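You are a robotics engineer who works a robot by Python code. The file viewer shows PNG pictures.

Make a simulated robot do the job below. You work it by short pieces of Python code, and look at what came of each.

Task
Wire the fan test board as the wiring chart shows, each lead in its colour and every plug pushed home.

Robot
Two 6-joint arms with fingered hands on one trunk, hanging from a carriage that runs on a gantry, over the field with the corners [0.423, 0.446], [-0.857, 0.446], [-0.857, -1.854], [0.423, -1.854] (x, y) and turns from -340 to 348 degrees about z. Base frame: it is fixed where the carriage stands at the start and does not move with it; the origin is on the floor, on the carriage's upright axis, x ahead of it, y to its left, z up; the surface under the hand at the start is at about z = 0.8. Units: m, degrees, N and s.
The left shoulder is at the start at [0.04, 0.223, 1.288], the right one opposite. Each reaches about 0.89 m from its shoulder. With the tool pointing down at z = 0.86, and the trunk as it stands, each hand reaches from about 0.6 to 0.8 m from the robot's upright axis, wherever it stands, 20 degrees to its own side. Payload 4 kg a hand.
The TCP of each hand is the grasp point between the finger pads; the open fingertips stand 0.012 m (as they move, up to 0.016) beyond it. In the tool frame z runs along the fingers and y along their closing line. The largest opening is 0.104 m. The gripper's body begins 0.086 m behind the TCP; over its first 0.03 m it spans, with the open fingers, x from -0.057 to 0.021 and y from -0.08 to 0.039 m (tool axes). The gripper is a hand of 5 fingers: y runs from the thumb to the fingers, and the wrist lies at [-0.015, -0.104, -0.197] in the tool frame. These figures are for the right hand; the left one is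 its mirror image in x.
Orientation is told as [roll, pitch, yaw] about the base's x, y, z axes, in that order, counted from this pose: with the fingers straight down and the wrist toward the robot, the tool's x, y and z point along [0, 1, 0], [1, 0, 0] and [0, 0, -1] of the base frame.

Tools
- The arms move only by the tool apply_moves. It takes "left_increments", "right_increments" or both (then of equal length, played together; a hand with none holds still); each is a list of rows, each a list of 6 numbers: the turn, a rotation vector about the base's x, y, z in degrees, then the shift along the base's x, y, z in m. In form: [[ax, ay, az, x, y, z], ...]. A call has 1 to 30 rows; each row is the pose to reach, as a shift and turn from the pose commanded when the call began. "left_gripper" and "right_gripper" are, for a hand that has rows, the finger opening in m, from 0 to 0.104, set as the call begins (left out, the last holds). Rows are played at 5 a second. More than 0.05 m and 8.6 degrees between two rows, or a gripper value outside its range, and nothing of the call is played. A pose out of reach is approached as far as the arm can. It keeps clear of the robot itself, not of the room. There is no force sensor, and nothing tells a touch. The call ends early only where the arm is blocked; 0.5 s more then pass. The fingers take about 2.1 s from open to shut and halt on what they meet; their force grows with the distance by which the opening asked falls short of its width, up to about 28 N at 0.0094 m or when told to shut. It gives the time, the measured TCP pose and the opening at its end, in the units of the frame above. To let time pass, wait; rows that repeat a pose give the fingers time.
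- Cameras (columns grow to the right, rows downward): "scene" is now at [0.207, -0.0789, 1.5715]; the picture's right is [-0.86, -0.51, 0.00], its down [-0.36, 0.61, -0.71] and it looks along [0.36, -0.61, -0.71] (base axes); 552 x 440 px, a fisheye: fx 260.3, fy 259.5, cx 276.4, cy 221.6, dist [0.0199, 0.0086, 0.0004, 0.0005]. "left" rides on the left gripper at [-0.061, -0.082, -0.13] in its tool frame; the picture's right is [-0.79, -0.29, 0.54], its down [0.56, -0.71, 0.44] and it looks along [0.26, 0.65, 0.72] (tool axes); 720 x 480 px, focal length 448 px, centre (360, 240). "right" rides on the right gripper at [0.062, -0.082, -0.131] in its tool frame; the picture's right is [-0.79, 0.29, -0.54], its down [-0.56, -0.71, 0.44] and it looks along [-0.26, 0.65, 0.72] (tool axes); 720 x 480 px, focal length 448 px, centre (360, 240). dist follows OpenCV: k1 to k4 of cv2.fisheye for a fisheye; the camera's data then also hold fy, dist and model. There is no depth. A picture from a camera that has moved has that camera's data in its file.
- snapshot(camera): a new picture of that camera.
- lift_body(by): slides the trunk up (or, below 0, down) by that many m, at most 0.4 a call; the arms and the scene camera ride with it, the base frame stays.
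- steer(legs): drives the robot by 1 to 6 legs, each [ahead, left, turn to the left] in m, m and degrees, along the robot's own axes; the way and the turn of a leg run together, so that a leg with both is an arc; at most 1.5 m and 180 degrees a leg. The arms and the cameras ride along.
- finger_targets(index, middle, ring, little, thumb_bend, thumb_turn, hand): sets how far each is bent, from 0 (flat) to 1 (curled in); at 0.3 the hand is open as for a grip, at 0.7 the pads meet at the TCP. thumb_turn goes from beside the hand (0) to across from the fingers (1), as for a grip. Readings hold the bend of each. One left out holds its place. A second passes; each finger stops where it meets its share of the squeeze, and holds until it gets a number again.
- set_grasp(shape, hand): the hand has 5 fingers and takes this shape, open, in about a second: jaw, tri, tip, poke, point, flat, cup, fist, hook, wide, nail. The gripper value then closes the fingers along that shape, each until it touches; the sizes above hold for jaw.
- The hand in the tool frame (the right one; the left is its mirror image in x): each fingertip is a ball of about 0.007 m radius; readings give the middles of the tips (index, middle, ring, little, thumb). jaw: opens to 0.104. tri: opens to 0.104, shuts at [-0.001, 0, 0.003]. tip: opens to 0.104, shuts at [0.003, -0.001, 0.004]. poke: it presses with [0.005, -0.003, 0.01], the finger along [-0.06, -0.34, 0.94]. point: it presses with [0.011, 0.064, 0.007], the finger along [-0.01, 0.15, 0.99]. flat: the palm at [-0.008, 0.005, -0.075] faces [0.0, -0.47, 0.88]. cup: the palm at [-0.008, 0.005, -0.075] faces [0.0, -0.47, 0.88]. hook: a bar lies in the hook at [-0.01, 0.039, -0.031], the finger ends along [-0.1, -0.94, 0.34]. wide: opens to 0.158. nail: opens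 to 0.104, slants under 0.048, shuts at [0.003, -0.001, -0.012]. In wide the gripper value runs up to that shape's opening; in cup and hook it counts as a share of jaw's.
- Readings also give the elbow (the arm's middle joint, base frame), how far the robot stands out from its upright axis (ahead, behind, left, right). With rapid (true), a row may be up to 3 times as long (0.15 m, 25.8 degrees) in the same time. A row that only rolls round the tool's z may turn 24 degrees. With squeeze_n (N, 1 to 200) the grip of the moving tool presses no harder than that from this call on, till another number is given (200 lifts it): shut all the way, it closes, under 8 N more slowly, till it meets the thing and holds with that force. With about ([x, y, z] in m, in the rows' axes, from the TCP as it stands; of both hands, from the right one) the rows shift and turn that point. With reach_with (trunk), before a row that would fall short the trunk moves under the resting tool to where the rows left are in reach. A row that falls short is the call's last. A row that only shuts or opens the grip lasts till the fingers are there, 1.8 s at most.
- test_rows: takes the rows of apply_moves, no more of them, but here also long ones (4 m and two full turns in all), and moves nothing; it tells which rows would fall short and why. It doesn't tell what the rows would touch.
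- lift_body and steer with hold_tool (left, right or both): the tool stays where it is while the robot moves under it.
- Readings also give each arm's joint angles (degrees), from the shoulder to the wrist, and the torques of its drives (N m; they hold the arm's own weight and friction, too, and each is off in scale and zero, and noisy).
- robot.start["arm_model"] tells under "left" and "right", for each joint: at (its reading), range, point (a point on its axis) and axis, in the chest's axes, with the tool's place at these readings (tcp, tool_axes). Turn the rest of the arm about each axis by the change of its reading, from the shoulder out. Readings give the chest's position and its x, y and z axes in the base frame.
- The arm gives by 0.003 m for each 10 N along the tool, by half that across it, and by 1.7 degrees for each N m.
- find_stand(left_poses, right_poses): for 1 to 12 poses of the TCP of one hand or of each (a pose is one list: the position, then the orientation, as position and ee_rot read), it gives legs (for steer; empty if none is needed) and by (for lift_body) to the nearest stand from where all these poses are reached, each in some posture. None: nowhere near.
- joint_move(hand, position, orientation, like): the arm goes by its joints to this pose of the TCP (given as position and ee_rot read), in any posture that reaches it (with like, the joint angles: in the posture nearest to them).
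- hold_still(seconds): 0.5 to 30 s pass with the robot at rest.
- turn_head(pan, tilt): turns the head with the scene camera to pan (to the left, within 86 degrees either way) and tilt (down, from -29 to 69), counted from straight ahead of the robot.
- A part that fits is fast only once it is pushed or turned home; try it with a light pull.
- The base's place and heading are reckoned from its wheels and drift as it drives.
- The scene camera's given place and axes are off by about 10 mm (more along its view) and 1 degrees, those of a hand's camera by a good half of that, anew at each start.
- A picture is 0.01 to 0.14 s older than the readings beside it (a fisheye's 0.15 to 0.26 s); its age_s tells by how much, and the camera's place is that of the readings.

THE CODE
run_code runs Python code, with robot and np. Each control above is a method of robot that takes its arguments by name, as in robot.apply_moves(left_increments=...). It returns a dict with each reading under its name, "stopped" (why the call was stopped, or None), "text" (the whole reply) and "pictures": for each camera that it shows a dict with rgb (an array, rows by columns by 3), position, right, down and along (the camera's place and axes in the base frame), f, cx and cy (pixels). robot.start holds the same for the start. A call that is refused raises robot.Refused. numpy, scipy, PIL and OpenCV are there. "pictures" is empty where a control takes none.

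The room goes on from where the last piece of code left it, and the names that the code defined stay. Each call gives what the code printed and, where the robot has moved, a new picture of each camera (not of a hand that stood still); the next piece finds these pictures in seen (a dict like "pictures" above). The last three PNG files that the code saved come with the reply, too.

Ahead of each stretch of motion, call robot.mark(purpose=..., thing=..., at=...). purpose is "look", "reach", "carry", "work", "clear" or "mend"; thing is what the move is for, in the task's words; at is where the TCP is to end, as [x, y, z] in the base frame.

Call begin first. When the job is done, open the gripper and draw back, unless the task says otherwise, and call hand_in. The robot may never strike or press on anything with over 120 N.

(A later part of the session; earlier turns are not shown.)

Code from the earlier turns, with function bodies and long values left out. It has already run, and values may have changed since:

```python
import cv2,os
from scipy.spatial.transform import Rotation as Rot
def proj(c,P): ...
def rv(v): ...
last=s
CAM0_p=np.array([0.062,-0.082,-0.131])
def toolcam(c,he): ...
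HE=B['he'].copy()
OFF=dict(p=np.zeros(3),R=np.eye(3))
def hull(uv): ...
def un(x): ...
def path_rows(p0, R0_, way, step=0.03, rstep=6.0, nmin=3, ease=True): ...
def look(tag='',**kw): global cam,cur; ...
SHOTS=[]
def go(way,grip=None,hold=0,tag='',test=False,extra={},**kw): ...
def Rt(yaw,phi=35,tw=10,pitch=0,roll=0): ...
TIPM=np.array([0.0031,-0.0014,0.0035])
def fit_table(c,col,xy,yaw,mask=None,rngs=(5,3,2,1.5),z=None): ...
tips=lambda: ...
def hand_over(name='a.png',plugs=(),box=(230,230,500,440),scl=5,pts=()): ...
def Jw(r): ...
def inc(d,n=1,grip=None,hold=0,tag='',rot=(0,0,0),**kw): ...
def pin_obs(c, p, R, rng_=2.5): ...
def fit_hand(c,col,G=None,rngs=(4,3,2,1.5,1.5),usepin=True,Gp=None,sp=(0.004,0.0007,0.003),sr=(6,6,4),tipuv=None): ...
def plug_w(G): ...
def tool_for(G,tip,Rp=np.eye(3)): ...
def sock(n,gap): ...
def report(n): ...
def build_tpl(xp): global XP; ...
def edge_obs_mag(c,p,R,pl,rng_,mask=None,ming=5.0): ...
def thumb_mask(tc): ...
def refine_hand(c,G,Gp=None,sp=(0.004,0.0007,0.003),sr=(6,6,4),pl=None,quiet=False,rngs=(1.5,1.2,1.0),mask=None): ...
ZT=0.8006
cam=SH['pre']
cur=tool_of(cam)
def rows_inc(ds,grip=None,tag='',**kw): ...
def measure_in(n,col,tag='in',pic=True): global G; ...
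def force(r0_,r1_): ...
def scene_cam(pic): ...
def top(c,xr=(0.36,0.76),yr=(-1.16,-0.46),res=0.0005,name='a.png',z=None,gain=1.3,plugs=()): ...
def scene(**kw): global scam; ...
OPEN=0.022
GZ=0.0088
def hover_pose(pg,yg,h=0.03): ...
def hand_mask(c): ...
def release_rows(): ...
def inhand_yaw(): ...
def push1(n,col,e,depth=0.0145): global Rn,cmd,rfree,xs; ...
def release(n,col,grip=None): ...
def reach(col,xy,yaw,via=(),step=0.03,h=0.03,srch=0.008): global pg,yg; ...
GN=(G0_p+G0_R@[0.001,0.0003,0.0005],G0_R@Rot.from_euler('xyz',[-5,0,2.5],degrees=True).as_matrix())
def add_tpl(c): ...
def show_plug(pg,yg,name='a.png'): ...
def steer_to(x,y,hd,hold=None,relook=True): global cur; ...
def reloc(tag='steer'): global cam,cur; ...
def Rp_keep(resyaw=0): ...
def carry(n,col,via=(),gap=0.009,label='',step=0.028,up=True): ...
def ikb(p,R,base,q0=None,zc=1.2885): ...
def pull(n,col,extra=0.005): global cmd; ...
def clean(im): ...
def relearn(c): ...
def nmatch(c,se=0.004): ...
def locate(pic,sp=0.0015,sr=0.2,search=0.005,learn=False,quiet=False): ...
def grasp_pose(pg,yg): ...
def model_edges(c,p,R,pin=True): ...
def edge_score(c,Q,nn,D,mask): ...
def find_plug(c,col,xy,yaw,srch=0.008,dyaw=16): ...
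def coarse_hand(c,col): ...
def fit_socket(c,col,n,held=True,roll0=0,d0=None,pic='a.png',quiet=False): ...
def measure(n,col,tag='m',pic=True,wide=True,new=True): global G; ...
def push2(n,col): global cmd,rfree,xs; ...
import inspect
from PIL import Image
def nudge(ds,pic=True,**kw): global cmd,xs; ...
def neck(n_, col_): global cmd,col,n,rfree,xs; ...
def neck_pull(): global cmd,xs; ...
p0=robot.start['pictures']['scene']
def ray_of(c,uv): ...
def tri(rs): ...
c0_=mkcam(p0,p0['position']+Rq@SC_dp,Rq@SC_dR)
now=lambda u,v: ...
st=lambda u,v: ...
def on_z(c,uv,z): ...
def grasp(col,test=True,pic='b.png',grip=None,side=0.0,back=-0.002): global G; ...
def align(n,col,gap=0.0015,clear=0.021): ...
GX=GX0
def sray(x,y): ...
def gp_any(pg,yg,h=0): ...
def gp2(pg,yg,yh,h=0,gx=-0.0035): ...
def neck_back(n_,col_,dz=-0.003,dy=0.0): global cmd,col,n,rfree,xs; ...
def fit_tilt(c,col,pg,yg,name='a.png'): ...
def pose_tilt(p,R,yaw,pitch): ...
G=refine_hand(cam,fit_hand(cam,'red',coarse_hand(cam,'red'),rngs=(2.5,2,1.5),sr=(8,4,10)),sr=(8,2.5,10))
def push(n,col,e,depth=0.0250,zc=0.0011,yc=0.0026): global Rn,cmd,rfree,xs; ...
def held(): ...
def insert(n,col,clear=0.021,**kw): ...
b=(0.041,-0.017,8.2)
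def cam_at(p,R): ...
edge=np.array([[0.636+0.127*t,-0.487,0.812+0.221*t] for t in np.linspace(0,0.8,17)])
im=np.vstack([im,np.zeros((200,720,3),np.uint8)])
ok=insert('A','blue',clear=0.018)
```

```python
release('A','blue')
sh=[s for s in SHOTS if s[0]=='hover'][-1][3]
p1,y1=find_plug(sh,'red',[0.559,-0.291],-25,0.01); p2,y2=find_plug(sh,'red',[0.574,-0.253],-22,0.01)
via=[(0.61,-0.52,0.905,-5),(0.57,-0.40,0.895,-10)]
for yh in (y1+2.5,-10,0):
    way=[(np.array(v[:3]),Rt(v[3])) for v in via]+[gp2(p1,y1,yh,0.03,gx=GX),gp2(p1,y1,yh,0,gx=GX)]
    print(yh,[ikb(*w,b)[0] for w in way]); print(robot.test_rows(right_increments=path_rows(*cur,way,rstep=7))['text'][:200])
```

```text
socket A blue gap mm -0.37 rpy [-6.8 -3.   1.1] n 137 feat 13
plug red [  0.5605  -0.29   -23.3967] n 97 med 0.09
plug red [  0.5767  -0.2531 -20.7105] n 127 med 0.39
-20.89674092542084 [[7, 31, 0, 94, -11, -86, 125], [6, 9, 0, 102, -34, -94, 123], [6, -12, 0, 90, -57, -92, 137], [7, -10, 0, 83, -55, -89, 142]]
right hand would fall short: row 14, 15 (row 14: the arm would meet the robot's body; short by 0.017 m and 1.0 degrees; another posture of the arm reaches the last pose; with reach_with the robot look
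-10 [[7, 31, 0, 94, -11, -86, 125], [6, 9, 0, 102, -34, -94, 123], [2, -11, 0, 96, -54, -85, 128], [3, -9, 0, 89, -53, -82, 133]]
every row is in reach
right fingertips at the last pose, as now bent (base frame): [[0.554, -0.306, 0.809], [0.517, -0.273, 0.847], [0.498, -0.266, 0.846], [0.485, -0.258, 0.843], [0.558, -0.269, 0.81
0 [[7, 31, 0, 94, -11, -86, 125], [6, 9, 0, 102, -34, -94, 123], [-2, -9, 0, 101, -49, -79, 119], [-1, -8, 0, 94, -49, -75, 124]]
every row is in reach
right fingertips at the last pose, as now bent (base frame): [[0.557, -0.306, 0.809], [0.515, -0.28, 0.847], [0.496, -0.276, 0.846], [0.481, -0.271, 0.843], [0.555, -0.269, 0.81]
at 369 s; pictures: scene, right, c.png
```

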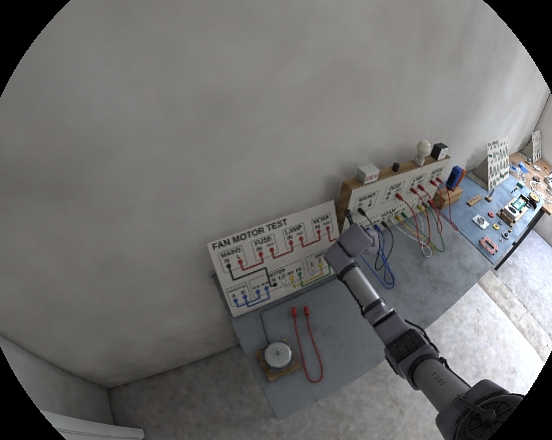

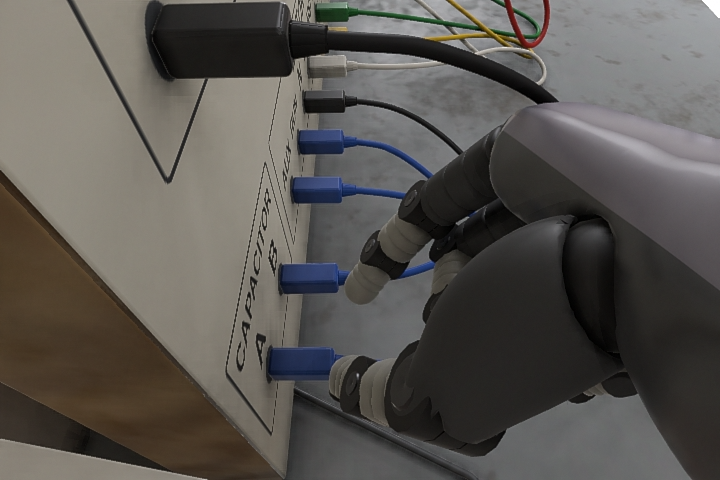

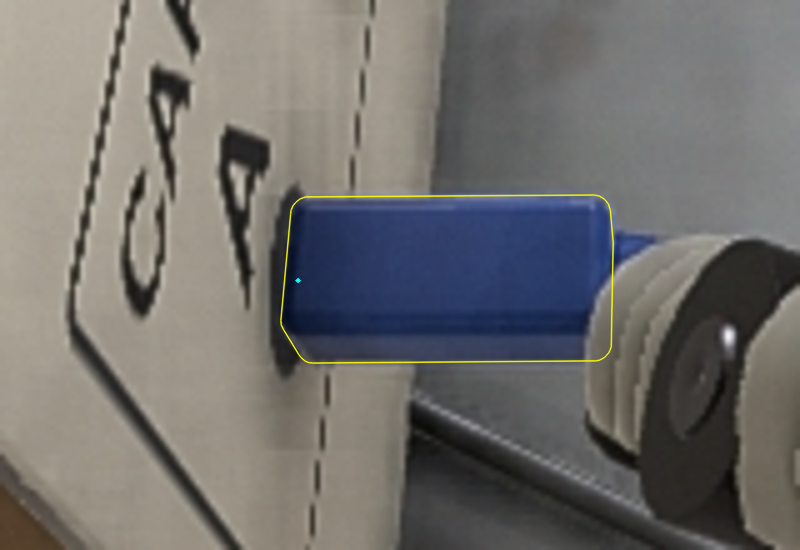

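```python
scene(name=None)
Image.fromarray(scam['rgb'][325:385,250:310]).resize((720,720),Image.LANCZOS).save('a.png')
Image.fromarray(p0['rgb'][335:395,178:238]).resize((720,720),Image.LANCZOS).save('b.png')
```

```text
at 369 s; pictures: a.png, b.png
```

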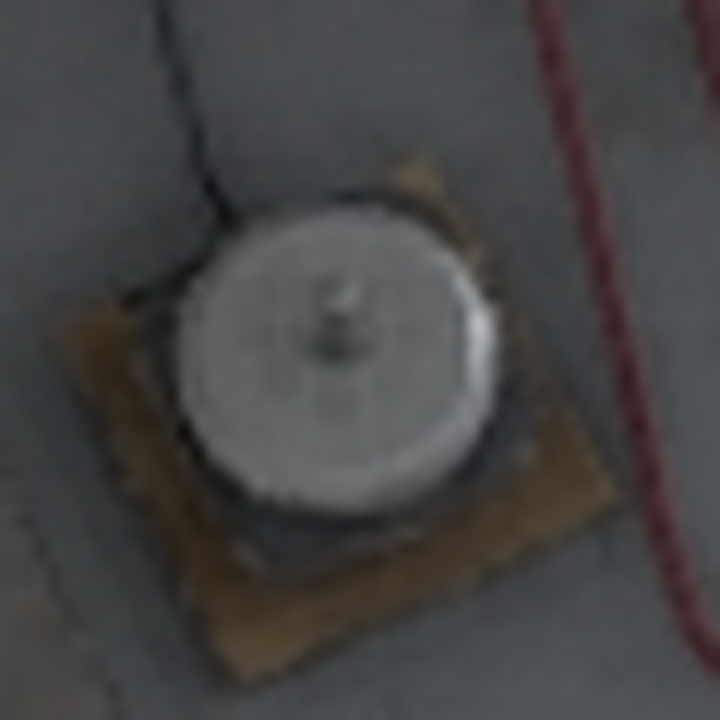

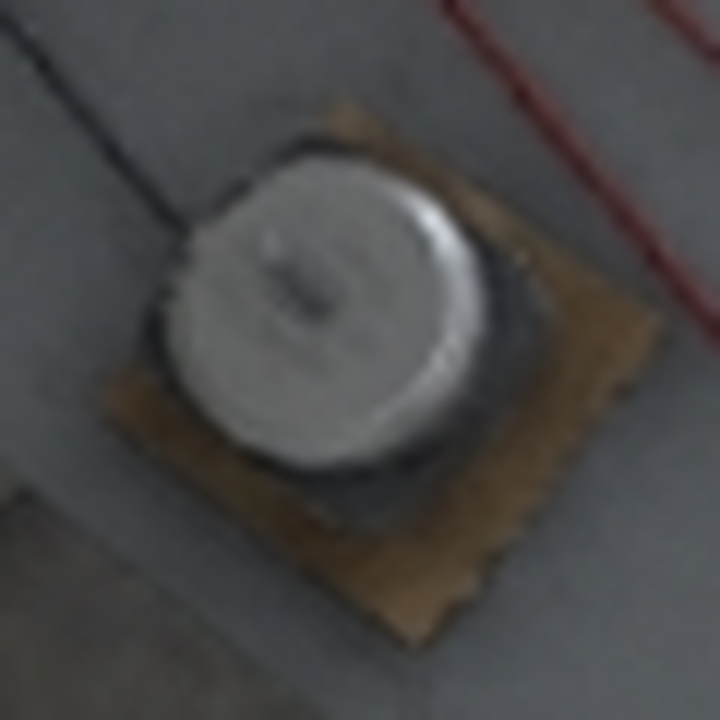

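```python
A_=lambda u,v:(250+(u+0.5)/12-0.5,325+(v+0.5)/12-0.5); B_=lambda u,v:(178+(u+0.5)/12-0.5,335+(v+0.5)/12-0.5)
for c,f,cs,tip in [(scam,A_,[(55,320),(420,150),(620,500),(240,690)],(346,290)),(c0_,B_,[(100,400),(340,95),(665,325),(420,650)],(268,243))]:
    P=np.array([on_z(c,f(*q),ZT+0.01) for q in cs]); m=P.mean(0); p,d=ray_of(c,f(*tip)); t=((m-p)[:2]@d[:2])/(d[:2]@d[:2]); print(np.round(P,3).tolist(),np.round(m,3),np.round(p+d*t,3))
for yh in (-10,-5):
    p,R=gp2(p1,y1,yh,0,gx=GX); print(yh,'wrist',np.round(p+R@[-0.015,-0.104,-0.197],3),'box',np.round([p+R@[x,y,z] for x in(-0.057,0.021) for y in(-0.08,) for z in(-0.086,-0.116)],3).tolist())
```

```text
[[0.508, -0.088, 0.811], [0.51, -0.187, 0.811], [0.408, -0.188, 0.811], [0.406, -0.088, 0.811]] [ 0.458 -0.138  0.811] [ 0.457 -0.139  0.915]
[[0.507, -0.086, 0.811], [0.508, -0.185, 0.811], [0.406, -0.184, 0.811], [0.407, -0.085, 0.811]] [ 0.457 -0.135  0.811] [ 0.457 -0.136  0.918]
-10 wrist [ 0.461 -0.166  0.974] box [[0.484, -0.186, 0.857], [0.467, -0.183, 0.881], [0.544, -0.21, 0.901], [0.527, -0.207, 0.925]]
-5 wrist [ 0.451 -0.174  0.974] box [[0.475, -0.193, 0.857], [0.458, -0.191, 0.881], [0.537, -0.212, 0.901], [0.52, -0.21, 0.925]]
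at 369 s; pictures: none, as the robot has not moved
```

```python
pg,yg=p1,y1
robot.mark(purpose='reach',thing='red lead plug',at=gp2(pg,yg,3)[0].tolist())
go([(np.array([0.61,-0.52,0.905]),Rt(-3)),(np.array([0.57,-0.40,0.893]),Rt(1)),gp2(pg,yg,3,0.03,gx=-0.004)],step=0.03,rstep=7,test=True,grip=OPEN)
look('hover'); pg,yg=find_plug(cam,'red',pg,yg,0.006); show_plug(pg,yg); print(last['stopped'],last['right_joint angles'],last['right_elbow'] if 'right_elbow' in last else [k for k in last])
```

```text
locate: no features
plug red [  0.5591  -0.2901 -23.5957] n 103 med 0.27
None [-2.5, -8.5, 0.0, 101.7, -47.5, -77.4, 116.5] [0.1195, -0.1772, 0.9489]
at 372 s; pictures: scene, right, a.png
```

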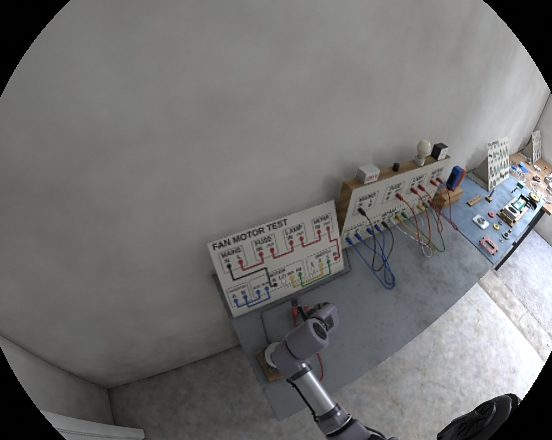

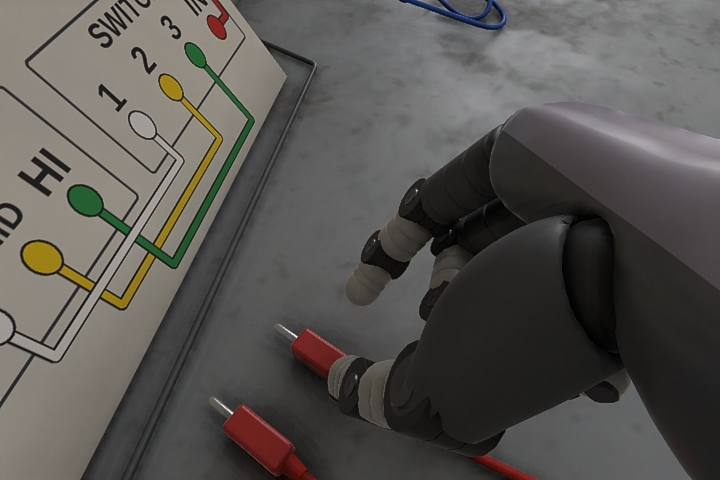

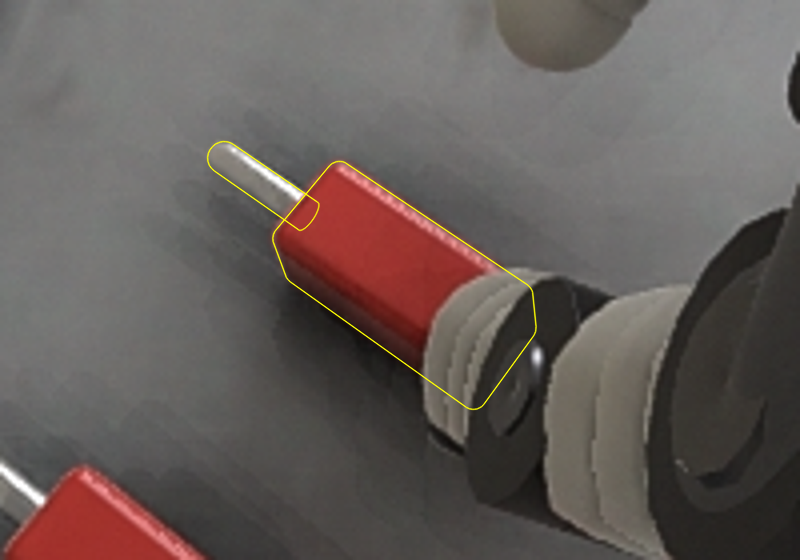

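```python
scene(name=None)
wr=cur[0]+cur[1]@[-0.015,-0.104,-0.197]; el=np.array(last['right_elbow']); print(wr,el)
box=(250,290,370,420); s=8
im=np.array(Image.fromarray(np.clip(scam['rgb']*1.5,0,255).astype(np.uint8)[box[1]:box[3],box[0]:box[2]]).resize(((box[2]-box[0])*s,(box[3]-box[1])*s),Image.LANCZOS))
def mk(P,colr,r=5):
    for u in proj(scam,np.atleast_2d(P)): cv2.circle(im,(int((u[0]+0.5-box[0])*s),int((u[1]+0.5-box[1])*s)),r,colr,-1)
mk(wr,(255,0,0),8); mk([0.457,-0.137,0.917],(0,255,255),8); mk(np.array([wr+(el-wr)*t for t in np.linspace(0,0.6,13)]),(255,255,0),3)
for rr,colr in [(0.04,(0,255,0)),(0.06,(255,0,255))]: mk(np.array([wr+rr*np.array([np.cos(a),np.sin(a),0]) for a in np.linspace(0,6.28,30)]),colr,2)
Image.fromarray(im).save('a.png')
im2=robot.snapshot(camera='left')['pictures']['left']; print(im2['position'],im2['along'])
```

```text
[ 0.4223 -0.1928  1.0048] [ 0.1195 -0.1772  0.9489]
[0.4914 0.4166 1.3395] [ 0.6043  0.3474 -0.717 ]
at 372 s; pictures: a.png
```

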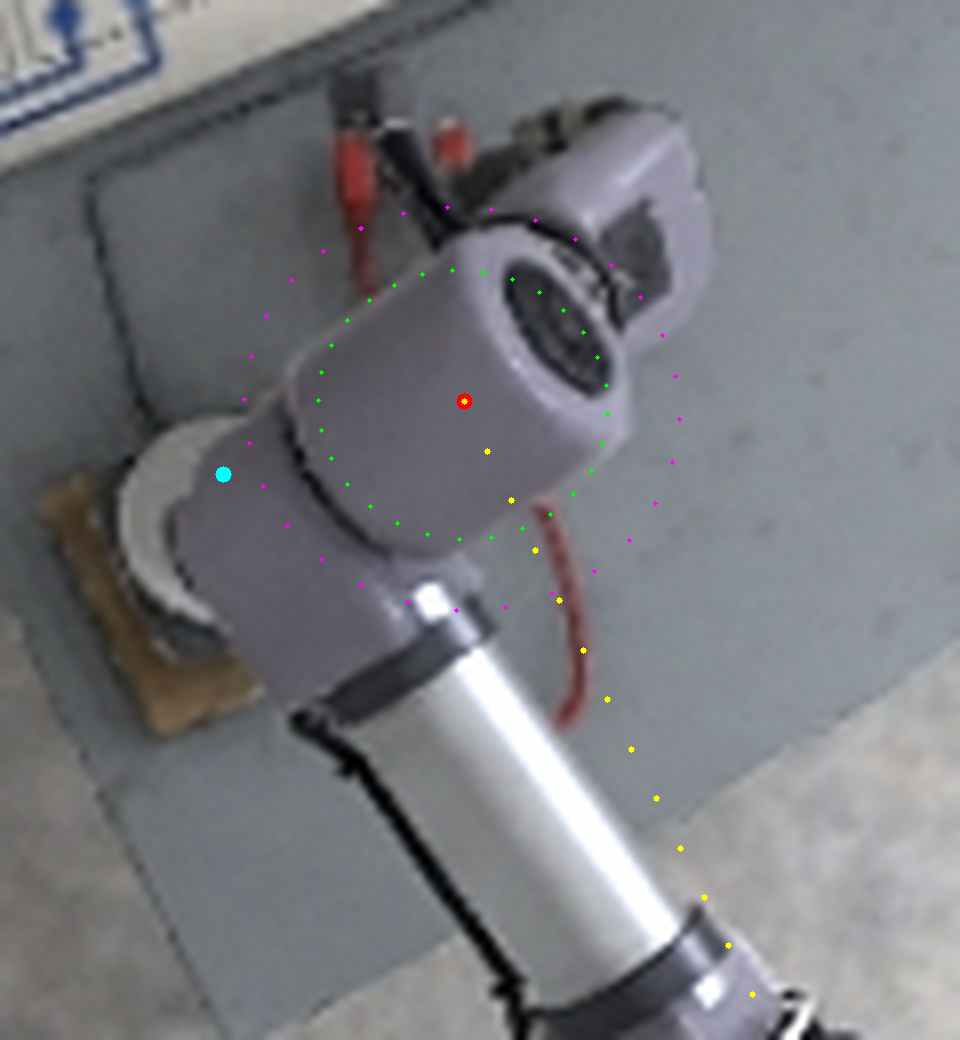

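```python
AM=robot.start['arm_model']['right']
def axes_w(q,base,zc=1.2885):
    H=rv([0,0,base[2]]); c=np.array([base[0],base[1],zc]); R=np.eye(3); t=np.zeros(3); out=[]
    for i in range(7):
        a=np.array(AM['axis'][i]); p=np.array(AM['point'][i]); out.append((c+H@(R@p+t),H@R@a))
        if np.linalg.norm(a)>0.5:
            Ri=rv(a/np.linalg.norm(a)*(q[i]-AM['at'][i])); t=t+R@(p-Ri@p); R=R@Ri
    return out,c+H@(R@np.array(AM['tcp'])+t)
bb=last['robot x, y, heading']; o,tcp=axes_w(last['right_joint angles'],bb); print(np.round(tcp,3),np.round(cur[0],3))
for i in (3,4,5,6): print(i,np.round(o[i][0],3),np.round(o[i][1],3))
im=np.array(Image.fromarray(np.clip(scam['rgb']*1.5,0,255).astype(np.uint8)[box[1]:box[3],box[0]:box[2]]).resize(((box[2]-box[0])*s,(box[3]-box[1])*s),Image.LANCZOS))
w0,a6=o[5]; a6=a6*np.sign(a6[1]); u1=np.cross(a6,[0,0,1]); u1/=np.linalg.norm(u1); u2=np.cross(a6,u1)
for d,colr in [(-0.04,(255,0,0)),(0.045,(0,255,0)),(0.09,(255,255,0))]:
    mk(np.array([w0+a6*d+0.032*(u1*np.cos(a)+u2*np.sin(a)) for a in np.linspace(0,6.28,40)]),colr,2)
mk(np.array([o[4][0]+o[4][1]*t for t in np.linspace(0,0.22,23)]),(0,255,255),3)
Image.fromarray(im).save('a.png')
```

```text
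[ 0.542 -0.288  0.841] [ 0.538 -0.291  0.841]
3 [ 0.12  -0.179  0.947] [ 0.135 -0.98  -0.148]
4 [ 0.221 -0.163  0.933] [0.981 0.111 0.158]
5 [ 0.427 -0.188  1.005] [-0.011 -0.784  0.62 ]
6 [ 0.449 -0.22   0.966] [ 0.402 -0.571 -0.716]
at 372 s; pictures: a.png
```

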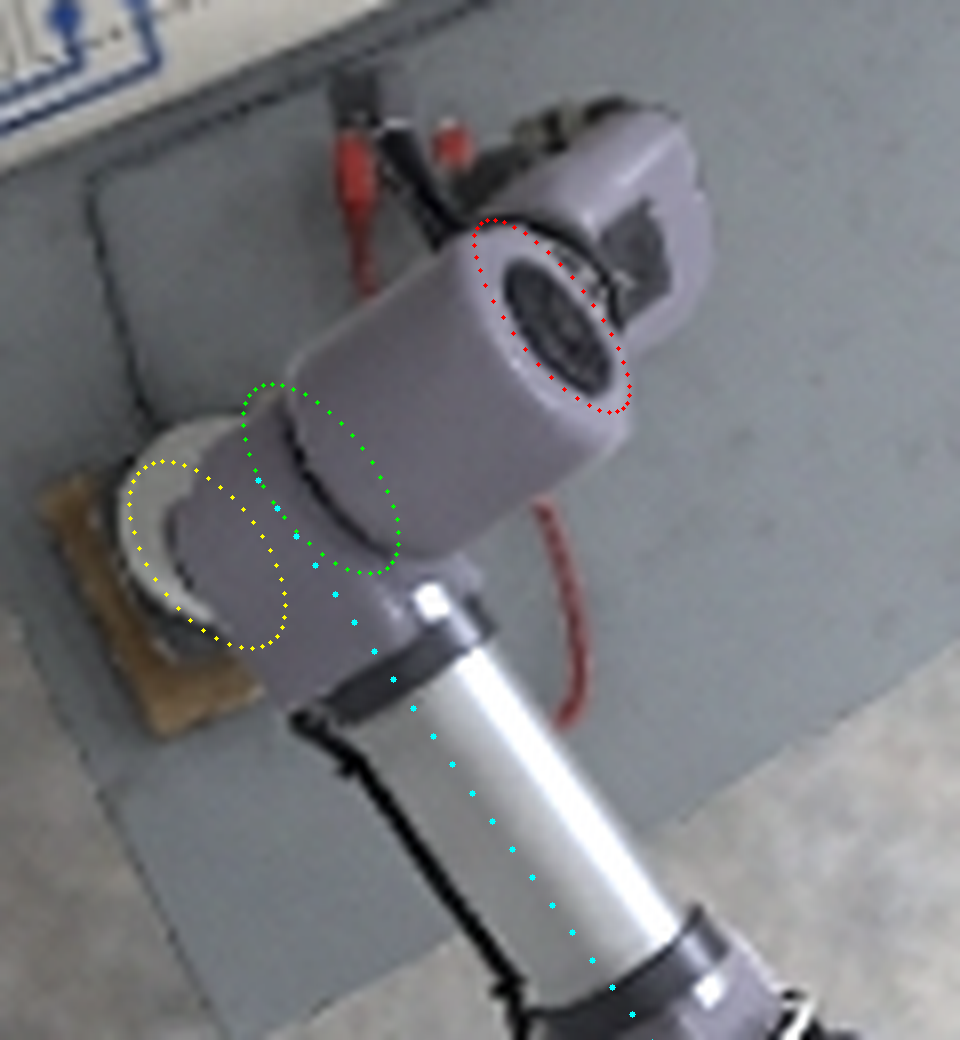

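```python
from scipy.spatial import cKDTree
MP=np.array([[0.457+0.005*np.cos(a),-0.137+0.005*np.sin(a),z] for a in np.linspace(0,6.28,8) for z in np.linspace(0.88,0.92,9)]+[[0.458+r*np.cos(a),-0.137+r*np.sin(a),0.885] for a in np.linspace(0,6.28,30) for r in (0.01,0.02,0.03,0.038)])
def clearance(q,base,zc):
    o,_=axes_w(q,base,zc); w0,a6=o[5]; p5,a5=o[4]; t=(w0-p5)@a5; j=p5+a5*t; a6=(j-w0)/np.linalg.norm(j-w0)
    d=MP-w0; h=d@a6; r=np.linalg.norm(d-np.outer(h,a6),axis=1); c1=np.hypot(np.maximum(r-0.031,0),np.maximum(np.maximum(h-0.086,-0.04-h),0)).min()
    d=MP-j; h=np.clip(d@a5,-0.2,0); c2=(np.linalg.norm(d-np.outer(h,a5),axis=1)-0.031).min()
    return min(c1,c2)
print('now',clearance(last['right_joint angles'],bb,1.2885))
def pose_r(pg,yg,yh,roll,phi=35,h=0,gx=-0.004):
    gp=np.array(pg)+rv([0,0,yg])@[gx,0,0]; gp[2]=ZT+GZ+h; R=rv([0,0,yh])@rv([roll,0,0])@Rt(0,phi=phi); return gp-R@TIPM,R
for zc in (1.2885,1.37,1.43):
  for yh in (3,8,12):
    print(zc,yh,[(roll,phi,round(clearance(ikb(*pose_r(pg,yg,yh,roll,phi),bb,zc=zc)[0],bb,zc)*1e3)) for roll,phi in [(0,35),(6,35),(9,35),(0,43),(6,43),(6,28)]],ikb(*pose_r(pg,yg,yh,6),bb,zc=zc))
```

```text
now 0.013970578588471236
Traceback (most recent call last):
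  File "code174", line 13, in <module>
    print(zc,yh,[(roll,phi,round(clearance(ikb(*pose_r(pg,yg,yh,roll,phi),bb,zc=zc)[0],bb,zc)*1e3)) for roll,phi in [(0,35),(6,35),(9,35),(0,43),(6,43),(6,28)]],ikb(*pose_r(pg,yg,yh,6),bb,zc=zc))
                                           ~~~^^^^^^^^^^^^^^^^^^^^^^^^^^^^^^^^^^^^^
  File "code78", line 4, in ikb
    Q,e,m=ikv('right',(H.T@(np.array(p)-c))[None],(H.T@R)[None],np.array(q0 or [12,15,0,85,-25,-75,120],float)[None],60)
          ~~~^^^^^^^^^^^^^^^^^^^^^^^^^^^^^^^^^^^^^^^^^^^^^^^^^^^^^^^^^^^^^^^^^^^^^^^^^^^^^^^^^^^^^^^^^^^^^^^^^^^^^^^^^^^
  File "code4", line 12, in ikv
    rg=np.array(AM[h]['range']); Q=np.array(Q0,float).copy()
                ~~^^^
KeyError: 'right'
at 372 s; pictures: none, as the robot has not moved
```

```python
AM=robot.start['arm_model']; AMR=AM['right']
exec(inspect.getsource(axes_w).replace("AM[","AMR["))
print(ikb(*cur,bb),last['right_joint angles'])
for zc in (1.2885,1.37,1.43):
  for yh in (3,8,12):
    print(zc,yh,[(roll,phi,round(clearance(ikb(*pose_r(pg,yg,yh,roll,phi),bb,zc=zc)[0],bb,zc)*1e3)) for roll,phi in [(0,35),(6,35),(9,35),(0,43),(6,43),(6,28)]],ikb(*pose_r(pg,yg,yh,6),bb,zc=zc))
# names reused in the last pieces that helpers might need
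import types
used=set()
for k,v in list(globals().items()):
    if isinstance(v,types.FunctionType): used|=set(v.__code__.co_names)
print([k for k in ['box','s','im','o','tcp','bb','wr','el','w0','a6','u1','u2','MP','edge','W','res','b','via','way','sh','p0','p1','p2','c0_','A_','B_','P','m','t','f','c','cs','tip','d','p','R','e','x','n','col','tri','held','mk','now','st','c6','c9','tp','dd','pf','Rf'] if k in used])
```

```text
([-3, -8, 0, 103, -47, -77, 116], np.True_, 15) [-2.5, -8.5, 0.0, 101.7, -47.5, -77.4, 116.5]
1.2885 3 [(0, 35, -6), (6, 35, 2), (9, 35, 12), (0, 43, -2), (6, 43, 9), (6, 28, 9)] ([-2, -5, 0, 98, -39, -76, 120], np.True_, 18)
1.2885 8 [(0, 35, 2), (6, 35, 10), (9, 35, 25), (0, 43, 1), (6, 43, 12), (6, 28, 19)] ([-3, -4, 0, 100, -36, -74, 115], np.True_, 19)
1.2885 12 [(0, 35, 7), (6, 35, 23), (9, 35, 30), (0, 43, 8), (6, 43, 22), (6, 28, 23)] ([-4, -2, 0, 102, -33, -72, 112], np.True_, 21)
1.37 3 [(0, 35, 5), (6, 35, 6), (9, 35, 14), (0, 43, 5), (6, 43, 10), (6, 28, 12)] ([-2, -4, 0, 83, -41, -64, 131], np.True_, 19)
1.37 8 [(0, 35, 10), (6, 35, 14), (9, 35, 21), (0, 43, 10), (6, 43, 19), (6, 28, 15)] ([-3, -3, 0, 85, -39, -61, 126], np.True_, 20)
1.37 12 [(0, 35, 17), (6, 35, 21), (9, 35, 27), (0, 43, 17), (6, 43, 26), (6, 28, 20)] ([-4, -2, 0, 86, -36, -59, 122], np.True_, 21)
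1.43 3 [(0, 35, 8), (6, 35, 20), (9, 35, 19), (0, 43, 15), (6, 43, 18), (6, 28, 9)] ([0, -3, 0, 68, -45, -55, 140], np.True_, 20)
1.43 8 [(0, 35, 14), (6, 35, 25), (9, 35, 27), (0, 43, 28), (6, 43, 30), (6, 28, 17)] ([-1, -2, 0, 70, -43, -52, 135], np.True_, 21)
1.43 12 [(0, 35, 19), (6, 35, 30), (9, 35, 36), (0, 43, 36), (6, 43, 38), (6, 28, 24)] ([-2, -1, 0, 71, -41, -49, 131], np.True_, 22)
['box', 's', 'im', 'MP', 'c', 'x', 'n', 'col']
at 372 s; pictures: none, as the robot has not moved
```

```python
pgr,Rh=pose_r(pg,yg,9,7.5,h=0.0005,gx=-0.0028)
way=[(pgr+[-0.005,0,0.021],Rh),(pgr+[-0.001,0,0.010],Rh),(pgr,Rh)]
rows=path_rows(*cur,way,step=0.009,rstep=3.5)
cl=[clearance(ikb(cur[0]+OFF['R']@np.array(r[3:]),rv(OFF['R']@np.array(r[:3]))@cur[1],bb)[0],bb,1.2885) for r in rows]; print(np.round(np.array(cl)*1e3))
if min(cl)>0.012:
    go(way,step=0.009,rstep=3.5,test=True); print(last['stopped'],last['right_joint angles'],'clear',clearance(last['right_joint angles'],bb,last['chest'][0][2] if False else 1.2885))
    look('down',quiet=True); p2,y2=find_plug(cam,'red',pg,yg,0.004,4); show_plug(p2,y2)
    e=pose_r(p2,y2,9,7.5,h=0.0005,gx=-0.0028)[0]-cur[0]; print('err',np.round(e*1e3,1),'tips',np.round((tips()-p2)@rv([0,0,y2])*1e3,1))
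```

```text
[19. 22. 34. 34. 25. 21. 17.]
None [-2.6, -3.2, 0.0, 100.4, -33.8, -74.0, 114.1] clear 0.015468934216746779
plug red [  0.56    -0.2886 -24.4977] n 102 med 0.20
err [-0.4  0.4  0.1] tips [[  8.3 -14.4   0.9]
 [-11.7  13.3   5.7]]
at 374 s; pictures: scene, right, a.png
```

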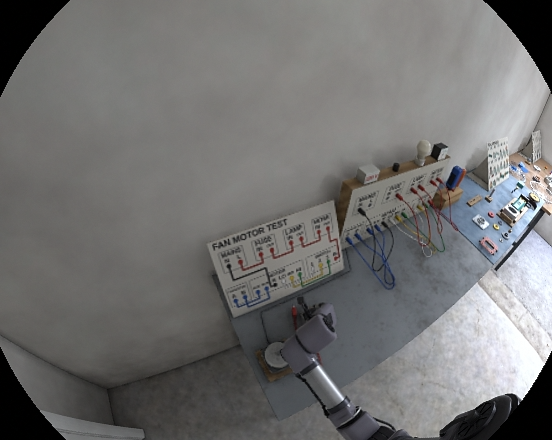

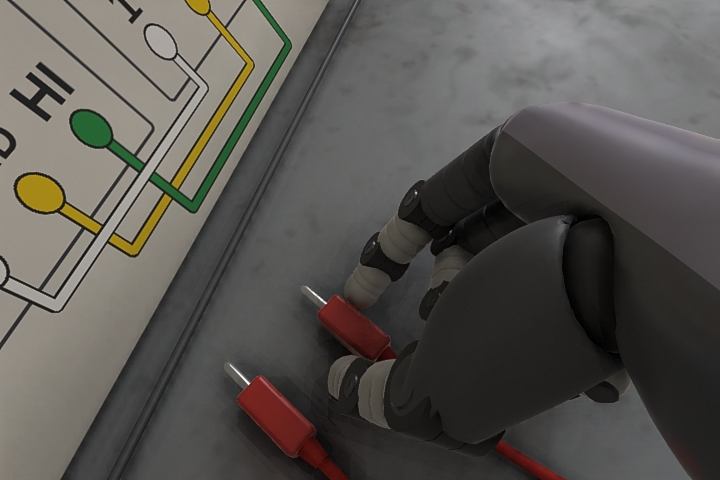

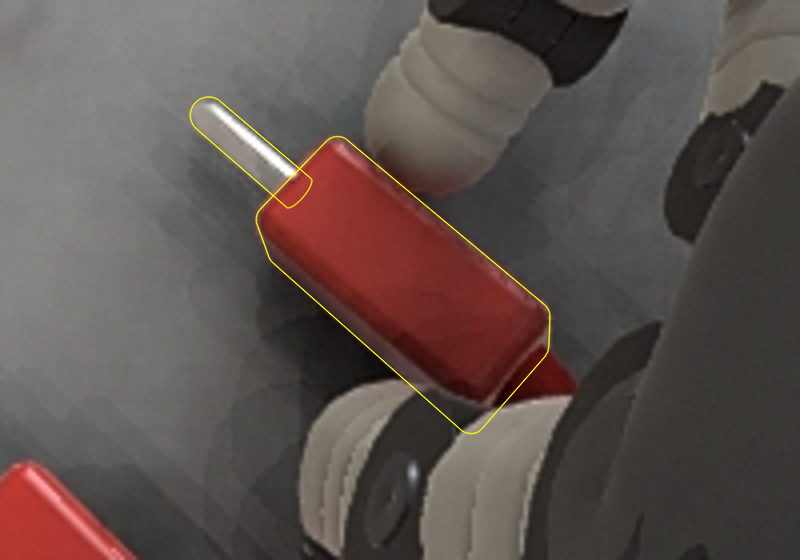

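```python
rows_inc([[-0.0006,0.0003,-0.0008]]*5,grip=0.0,squeeze_n=12)
look('pinch',quiet=True); print('w',last['right_gripper_width'],'tips z',tips()[:,2]); held()
G=refine_hand(cam,fit_hand(cam,'red',coarse_hand(cam,'red'),rngs=(2.5,2,1.5),sr=(8,4,10)),sr=(8,2.5,10))
p_,R_=plug_w(G); print(np.round((tips()-p_)@R_*1e3,1),p_); hand_over(plugs=[plug_w(G)],box=(230,270,420,400),scl=5,name='b.png')
pf,Rf=tool_for(G,sock('FIN',0.009),Rp_keep(np.clip(inhand_yaw()*0.4,0,4)))
way=[(cur[0]+[0,-0.008,0.025],cur[1]),(np.array([0.556,-0.385,0.93]),Rt(4)),(np.array([0.575,-0.51,1.03]),Rt(0)),(np.array([0.603,-0.62,1.048]),Rt(-2)),(np.array([0.625,-0.715,1.03]),Rt(-2)),(pf+[-0.015,-0.002,0.003],Rf),(pf,Rf)]
print([ikb(*w,bb)[0] for w in way]); print(robot.test_rows(right_increments=path_rows(*cur,way,step=0.028,rstep=7))['text'][:300])
```

```text
w 0.0116 tips z [0.8086 0.8109]
tip distance 0.0213
in hand red mm [-3.9 -0.4 -3. ] deg(roll,pitch,yaw) [-5.1 -0.8 -2.2] tip mm [-4.  -1.4 -2.6] sd tip [0.22 0.46 1.02] sd rot [1.4 0.8 0.4] n 64 7 med 0.61
refined mm [-4.   0.  -2.4] rpy [-4.  -2.5 -1.9] tip mm [-4.  -0.8 -1.1] sd tip [0.24 0.56 1.29] n 96 7 med 0.58 tipres 2.9
[[  0.7 -11.5   5.8]
 [ -2.2   9.5   6.9]] [ 0.5566 -0.2847  0.8035]
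[[-3, -2, 0, 105, -32, -78, 112], [1, 13, 0, 115, -27, -94, 111], [1, 51, 0, 118, 9, -102, 130], [-3, 71, 0, 103, 27, -84, 136], [11, 62, 0, 79, 22, -73, 116], [26, 51, 0, 66, 13, -71, 101], [32, 48, 0, 61, 10, -70, 98]]
every row is in reach
right fingertips at the last pose, as now bent (base frame): [[0.683, -0.717, 1.007], [0.638, -0.704, 1.051], [0.62, -0.7, 1.048], [0.606, -0.694, 1.045], [0.679, -0.697, 1.007]]
at 376 s; pictures: scene, right, b.png
```

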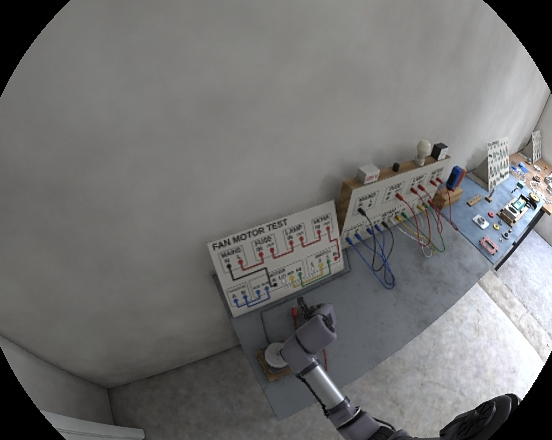

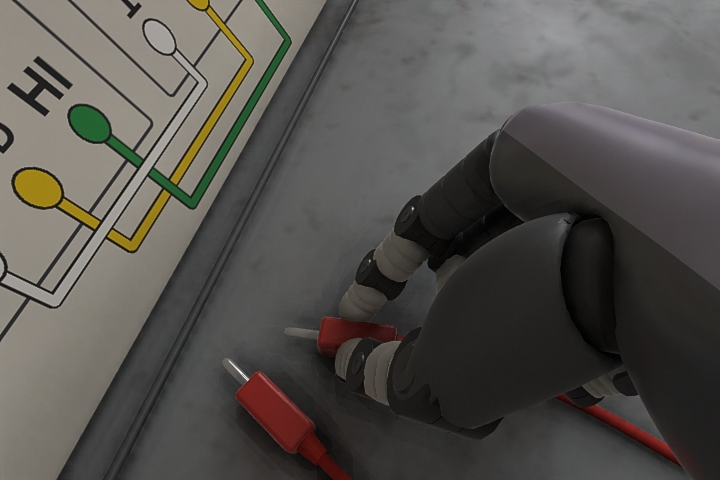

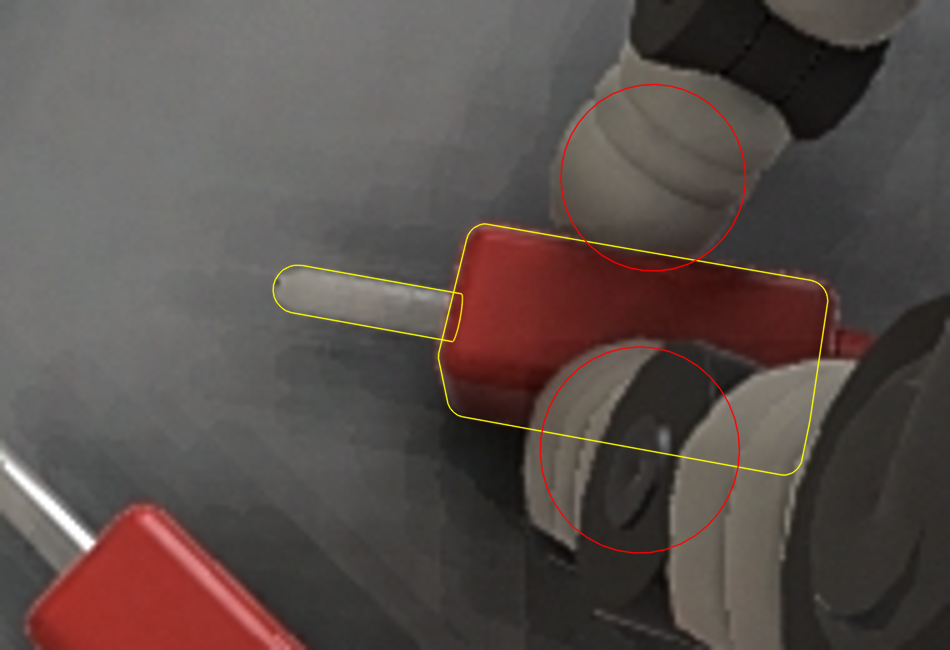

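```python
G=(GN[0]+GN[1]@[-0.003,0,-0.001],GN[1])
pf,Rf=tool_for(G,sock('FIN',0.009),Rp_keep(0))
robot.mark(purpose='carry',thing='red lead plug to FUSE IN',at=pf.tolist())
way=[(cur[0]+[0,-0.008,0.025],cur[1]),(np.array([0.556,-0.385,0.93]),Rt(4)),(np.array([0.575,-0.51,1.03]),Rt(0)),(np.array([0.603,-0.62,1.048]),Rt(-2)),(np.array([0.625,-0.715,1.03]),Rt(-2)),(pf+[-0.015,-0.002,0.003],Rf),(pf,Rf)]
go(way,step=0.026,rstep=7,test=True,hold=1); print(last['right_gripper_width'],last['right_joint angles'])
e=measure('FIN','red','pre'); p_,R_=plug_w(G); print(np.round((tips()-p_)@R_*1e3,1))
scene(name='c.png',xr=(0.36,0.76),yr=(-0.75,-0.05),res=0.0005);
```

```text
Traceback (most recent call last):
  File "code178", line 5, in <module>
    go(way,step=0.026,rstep=7,test=True,hold=1); print(last['right_gripper_width'],last['right_joint angles'])
    ~~^^^^^^^^^^^^^^^^^^^^^^^^^^^^^^^^^^^^^^^^^
  File "code29", line 27, in go
    t=robot.test_rows(right_increments=rows)['text']
      ~~~~~~~~~~~~~~~^^^^^^^^^^^^^^^^^^^^^^^
Refused: the rows must be a list of 1 to 30 entries
at 376 s; pictures: none, as the robot has not moved
```

```python
go(way,step=0.026,rstep=7,test=True); print(last['right_gripper_width'],last['right_joint angles'])
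e=measure('FIN','red','pre'); p_,R_=plug_w(G); print(np.round((tips()-p_)@R_*1e3,1))
scene(name='c.png',xr=(0.36,0.76),yr=(-0.75,-0.05),res=0.0005);
```

```text
0.0067 [31.1, 47.3, 0.0, 61.5, 6.4, -70.7, 104.4]
locate n=16/16 rms 0.15 shift mm [-1.2 -0.2 -0.6] deg [0.1  0.14 0.01] sd [0.18 0.18 0.15] ['FIN']
in hand red mm [-3.4  0.9 -0.9] deg(roll,pitch,yaw) [-6.  -8.8  1.2] tip mm [-3.7  1.7  3.4] sd tip [0.12 0.27 0.64] sd rot [1.1 0.7 0.3] n 58 7 med 0.62
refined mm [-3.   0.2 -2.4] rpy [-6.6 -8.1  1.4] tip mm [-3.3  1.1  1.5] sd tip [0.24 0.48 1.17] n 82 7 med 0.47 tipres -0.7
tip - socket mm [-9.96 -2.28  2.34] plug rpy [-6.5 -7.6 -0.8]
camera to board 50.8 mm
[[ -0.4 -11.9   5.3]
 [ -1.4   8.8   5.4]]
at 383 s; pictures: scene, right, a.png, c.png
```

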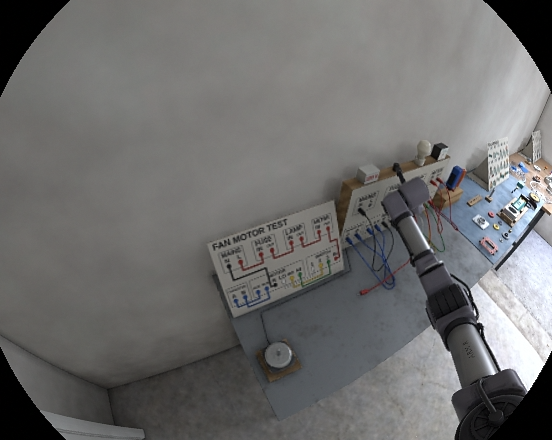

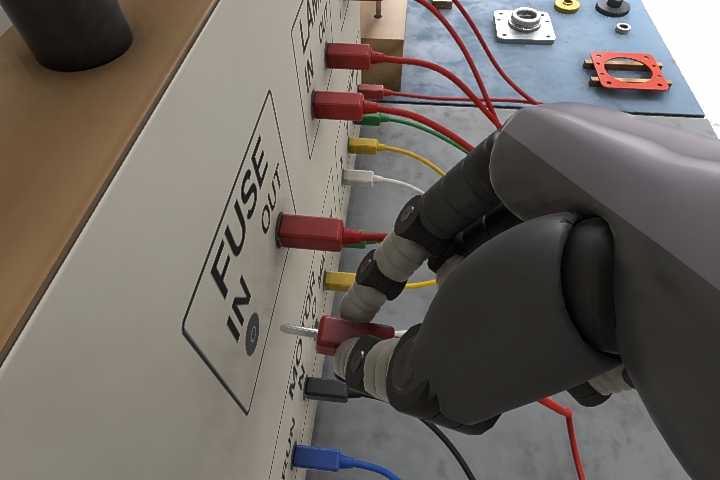

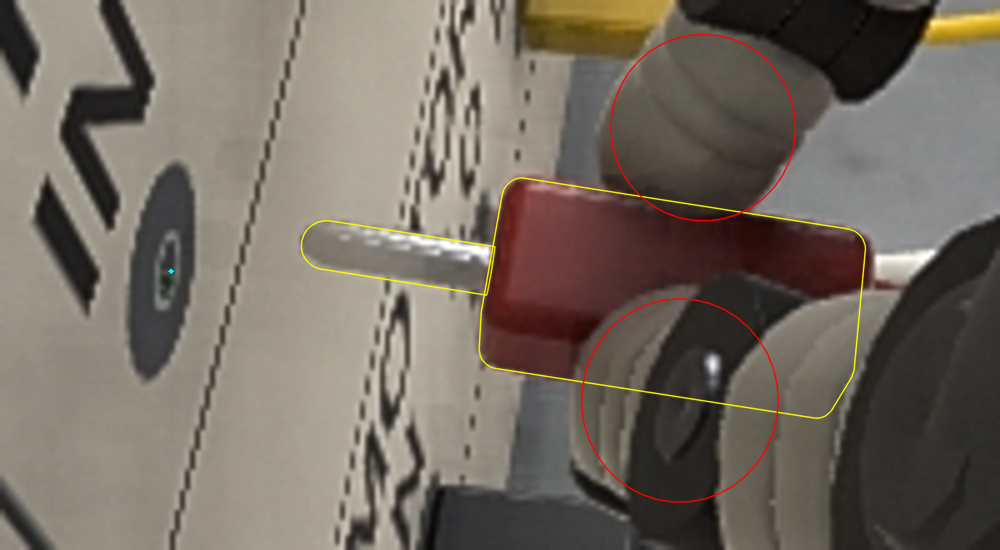

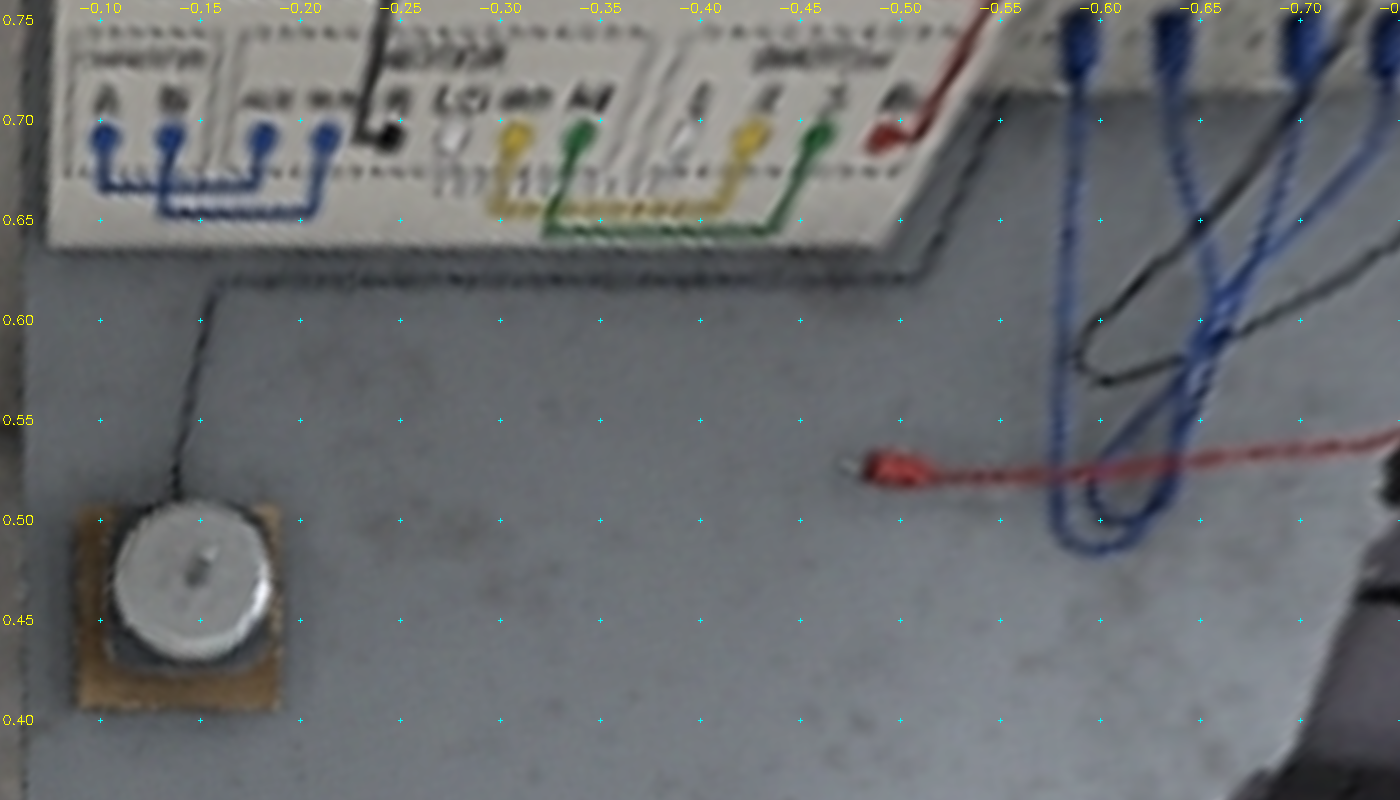

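```python
iN=[i for i,s_ in enumerate(SHOTS) if s_[0]=='rel'][-2]; cN=SHOTS[iN][3]; print(cN['position'])
for uv in [(163,236),(205,92)]: print(np.round(on_z(cN,uv,1.0995),4))
c1=on_z(cN,(163,236),1.0995); p,d=ray_of(cN,(82,101)); print(np.round(p+d*(c1[0]-p[0])/d[0],4))
print('camera',cam['position'])
# fit with the pinch height known from the bench
def refit(col,zrel=0.0032,sz=0.0007):
    global G
    G1=fit_hand(cam,col,coarse_hand(cam,col),rngs=(2.5,2,1.5),sr=(8,5,10))
    T=np.array(last['right_fingertips'])[[0,4]]; t=(T-G1[0])@G1[1]; print('tips in plug',np.round(t*1e3,1).tolist())
    return G1
G1=refit('red')
for Gp_,sp in [(G1,(0.004,0.0007,0.0007))]:
    G2=refine_hand(cam,G1,Gp=Gp_,sp=sp,sr=(8,4,10))
G=G2; e=report('FIN'); hand_over(plugs=[plug_w(G)],box=(250,290,420,380),scl=6);
```

```text
[ 0.6763 -0.4926  1.1868]
[ 0.7242 -0.5626  1.0995]
[ 0.7244 -0.623   1.0995]
[ 0.7242 -0.5623  1.1391]
camera [ 0.6677 -0.6388  1.1563]
in hand red mm [-3.4  0.9 -0.9] deg(roll,pitch,yaw) [-6.1 -9.   1.3] tip mm [-3.7  1.7  3.5] sd tip [0.12 0.27 0.64] sd rot [1.1 0.7 0.3] n 58 7 med 0.62
tips in plug [[-0.1, -12.4, 3.8], [-1.2, 8.3, 3.8]]
refined mm [ 0.1 -0.1 -0.1] rpy [-1.6  0.2  0.4] tip mm [ 0.1  0.1 -0.2] sd tip [0.05 0.23 0.68] n 82 7 med 0.40 tipres 0.2
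tip - socket mm [-10.19  -1.55   4.04] plug rpy [-7.6 -8.3 -0.6]
at 383 s; pictures: a.png
```

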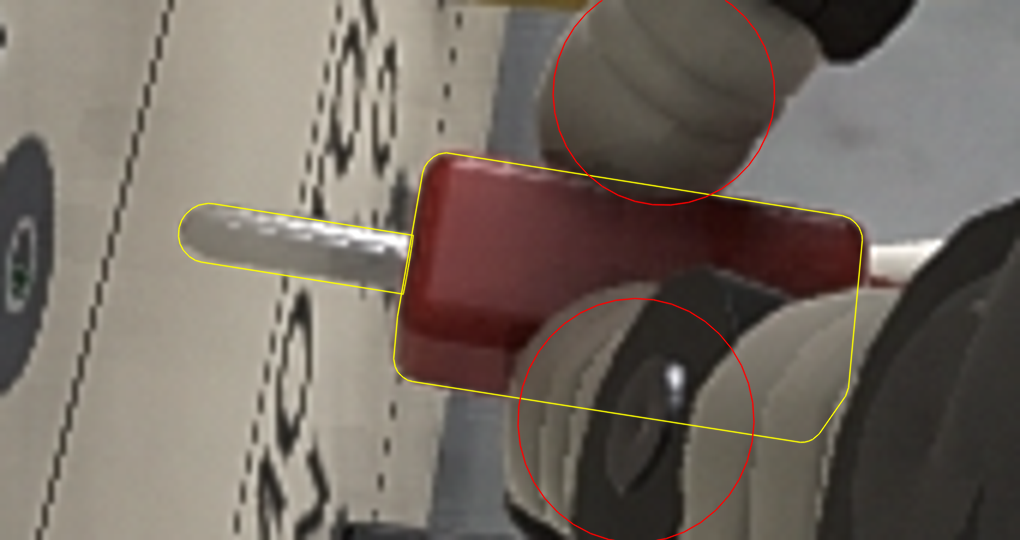

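```python
Rp=Rot.from_euler('xyz',[-0.6,-1.8,0],degrees=True).as_matrix(); pf,Rf=tool_for(G,sock('FIN',0.0015),Rp)
ch=pf+Rf@(CAM0_p+HE[:3])+[0.021,0,0]; print('camera at home',np.round(ch,3),'to box corner',np.linalg.norm(ch-[0.724,-0.623,1.139]))
robot.mark(purpose='work',thing='red plug into its socket FUSE IN',at=(pf+[0.016,0,0]).tolist())
go([(pf*0.8+cur[0]*0.2-[0.002,0,0],Rf),(pf,Rf)],step=0.005,rstep=3,test=True)
Gold=G; look('m'); G1=refit('red'); G=refine_hand(cam,G1,Gp=Gold,sp=(0.004,0.0007,0.001),sr=(8,3,10)); e=report('FIN')
hand_over(plugs=[plug_w(G)],box=(220,280,420,390),scl=5,pts=[(proj(cam,sock('FIN',0)),(0,255,255))]); print(np.round((tips()-sock('FIN',0))*1e3,1))
```

```text
camera at home [ 0.714 -0.657  1.163] to box corner 0.04315975654683757
locate n=10/10 rms 0.32 shift mm [-0.  -0.3 -0.1] deg [0.16 0.02 0.01] sd [0.28 0.23 0.32] []
in hand red mm [-4.3  0.7  0.2] deg(roll,pitch,yaw) [-1.7 -8.   5.3] tip mm [-4.7  3.3  4. ] sd tip [0.07 0.25 0.59] sd rot [1.5 0.7 0.3] n 61 7 med 0.66
tips in plug [[-0.6, -11.1, 2.9], [-1.6, 7.6, 2.9]]
refined mm [-0.7 -0.4  1.5] rpy [ 2.  -0.4  4.3] tip mm [-0.8  1.7  1.7] sd tip [0.03 0.21 0.61] n 84 7 med 0.50 tipres 2.3
tip - socket mm [-2.86  2.84  1.46] plug rpy [ 1.2 -2.6  4.2]
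[[-30.9 -10.4   1.7]
 [-33.    8.2   3.5]]
at 384 s; pictures: scene, right, a.png
```

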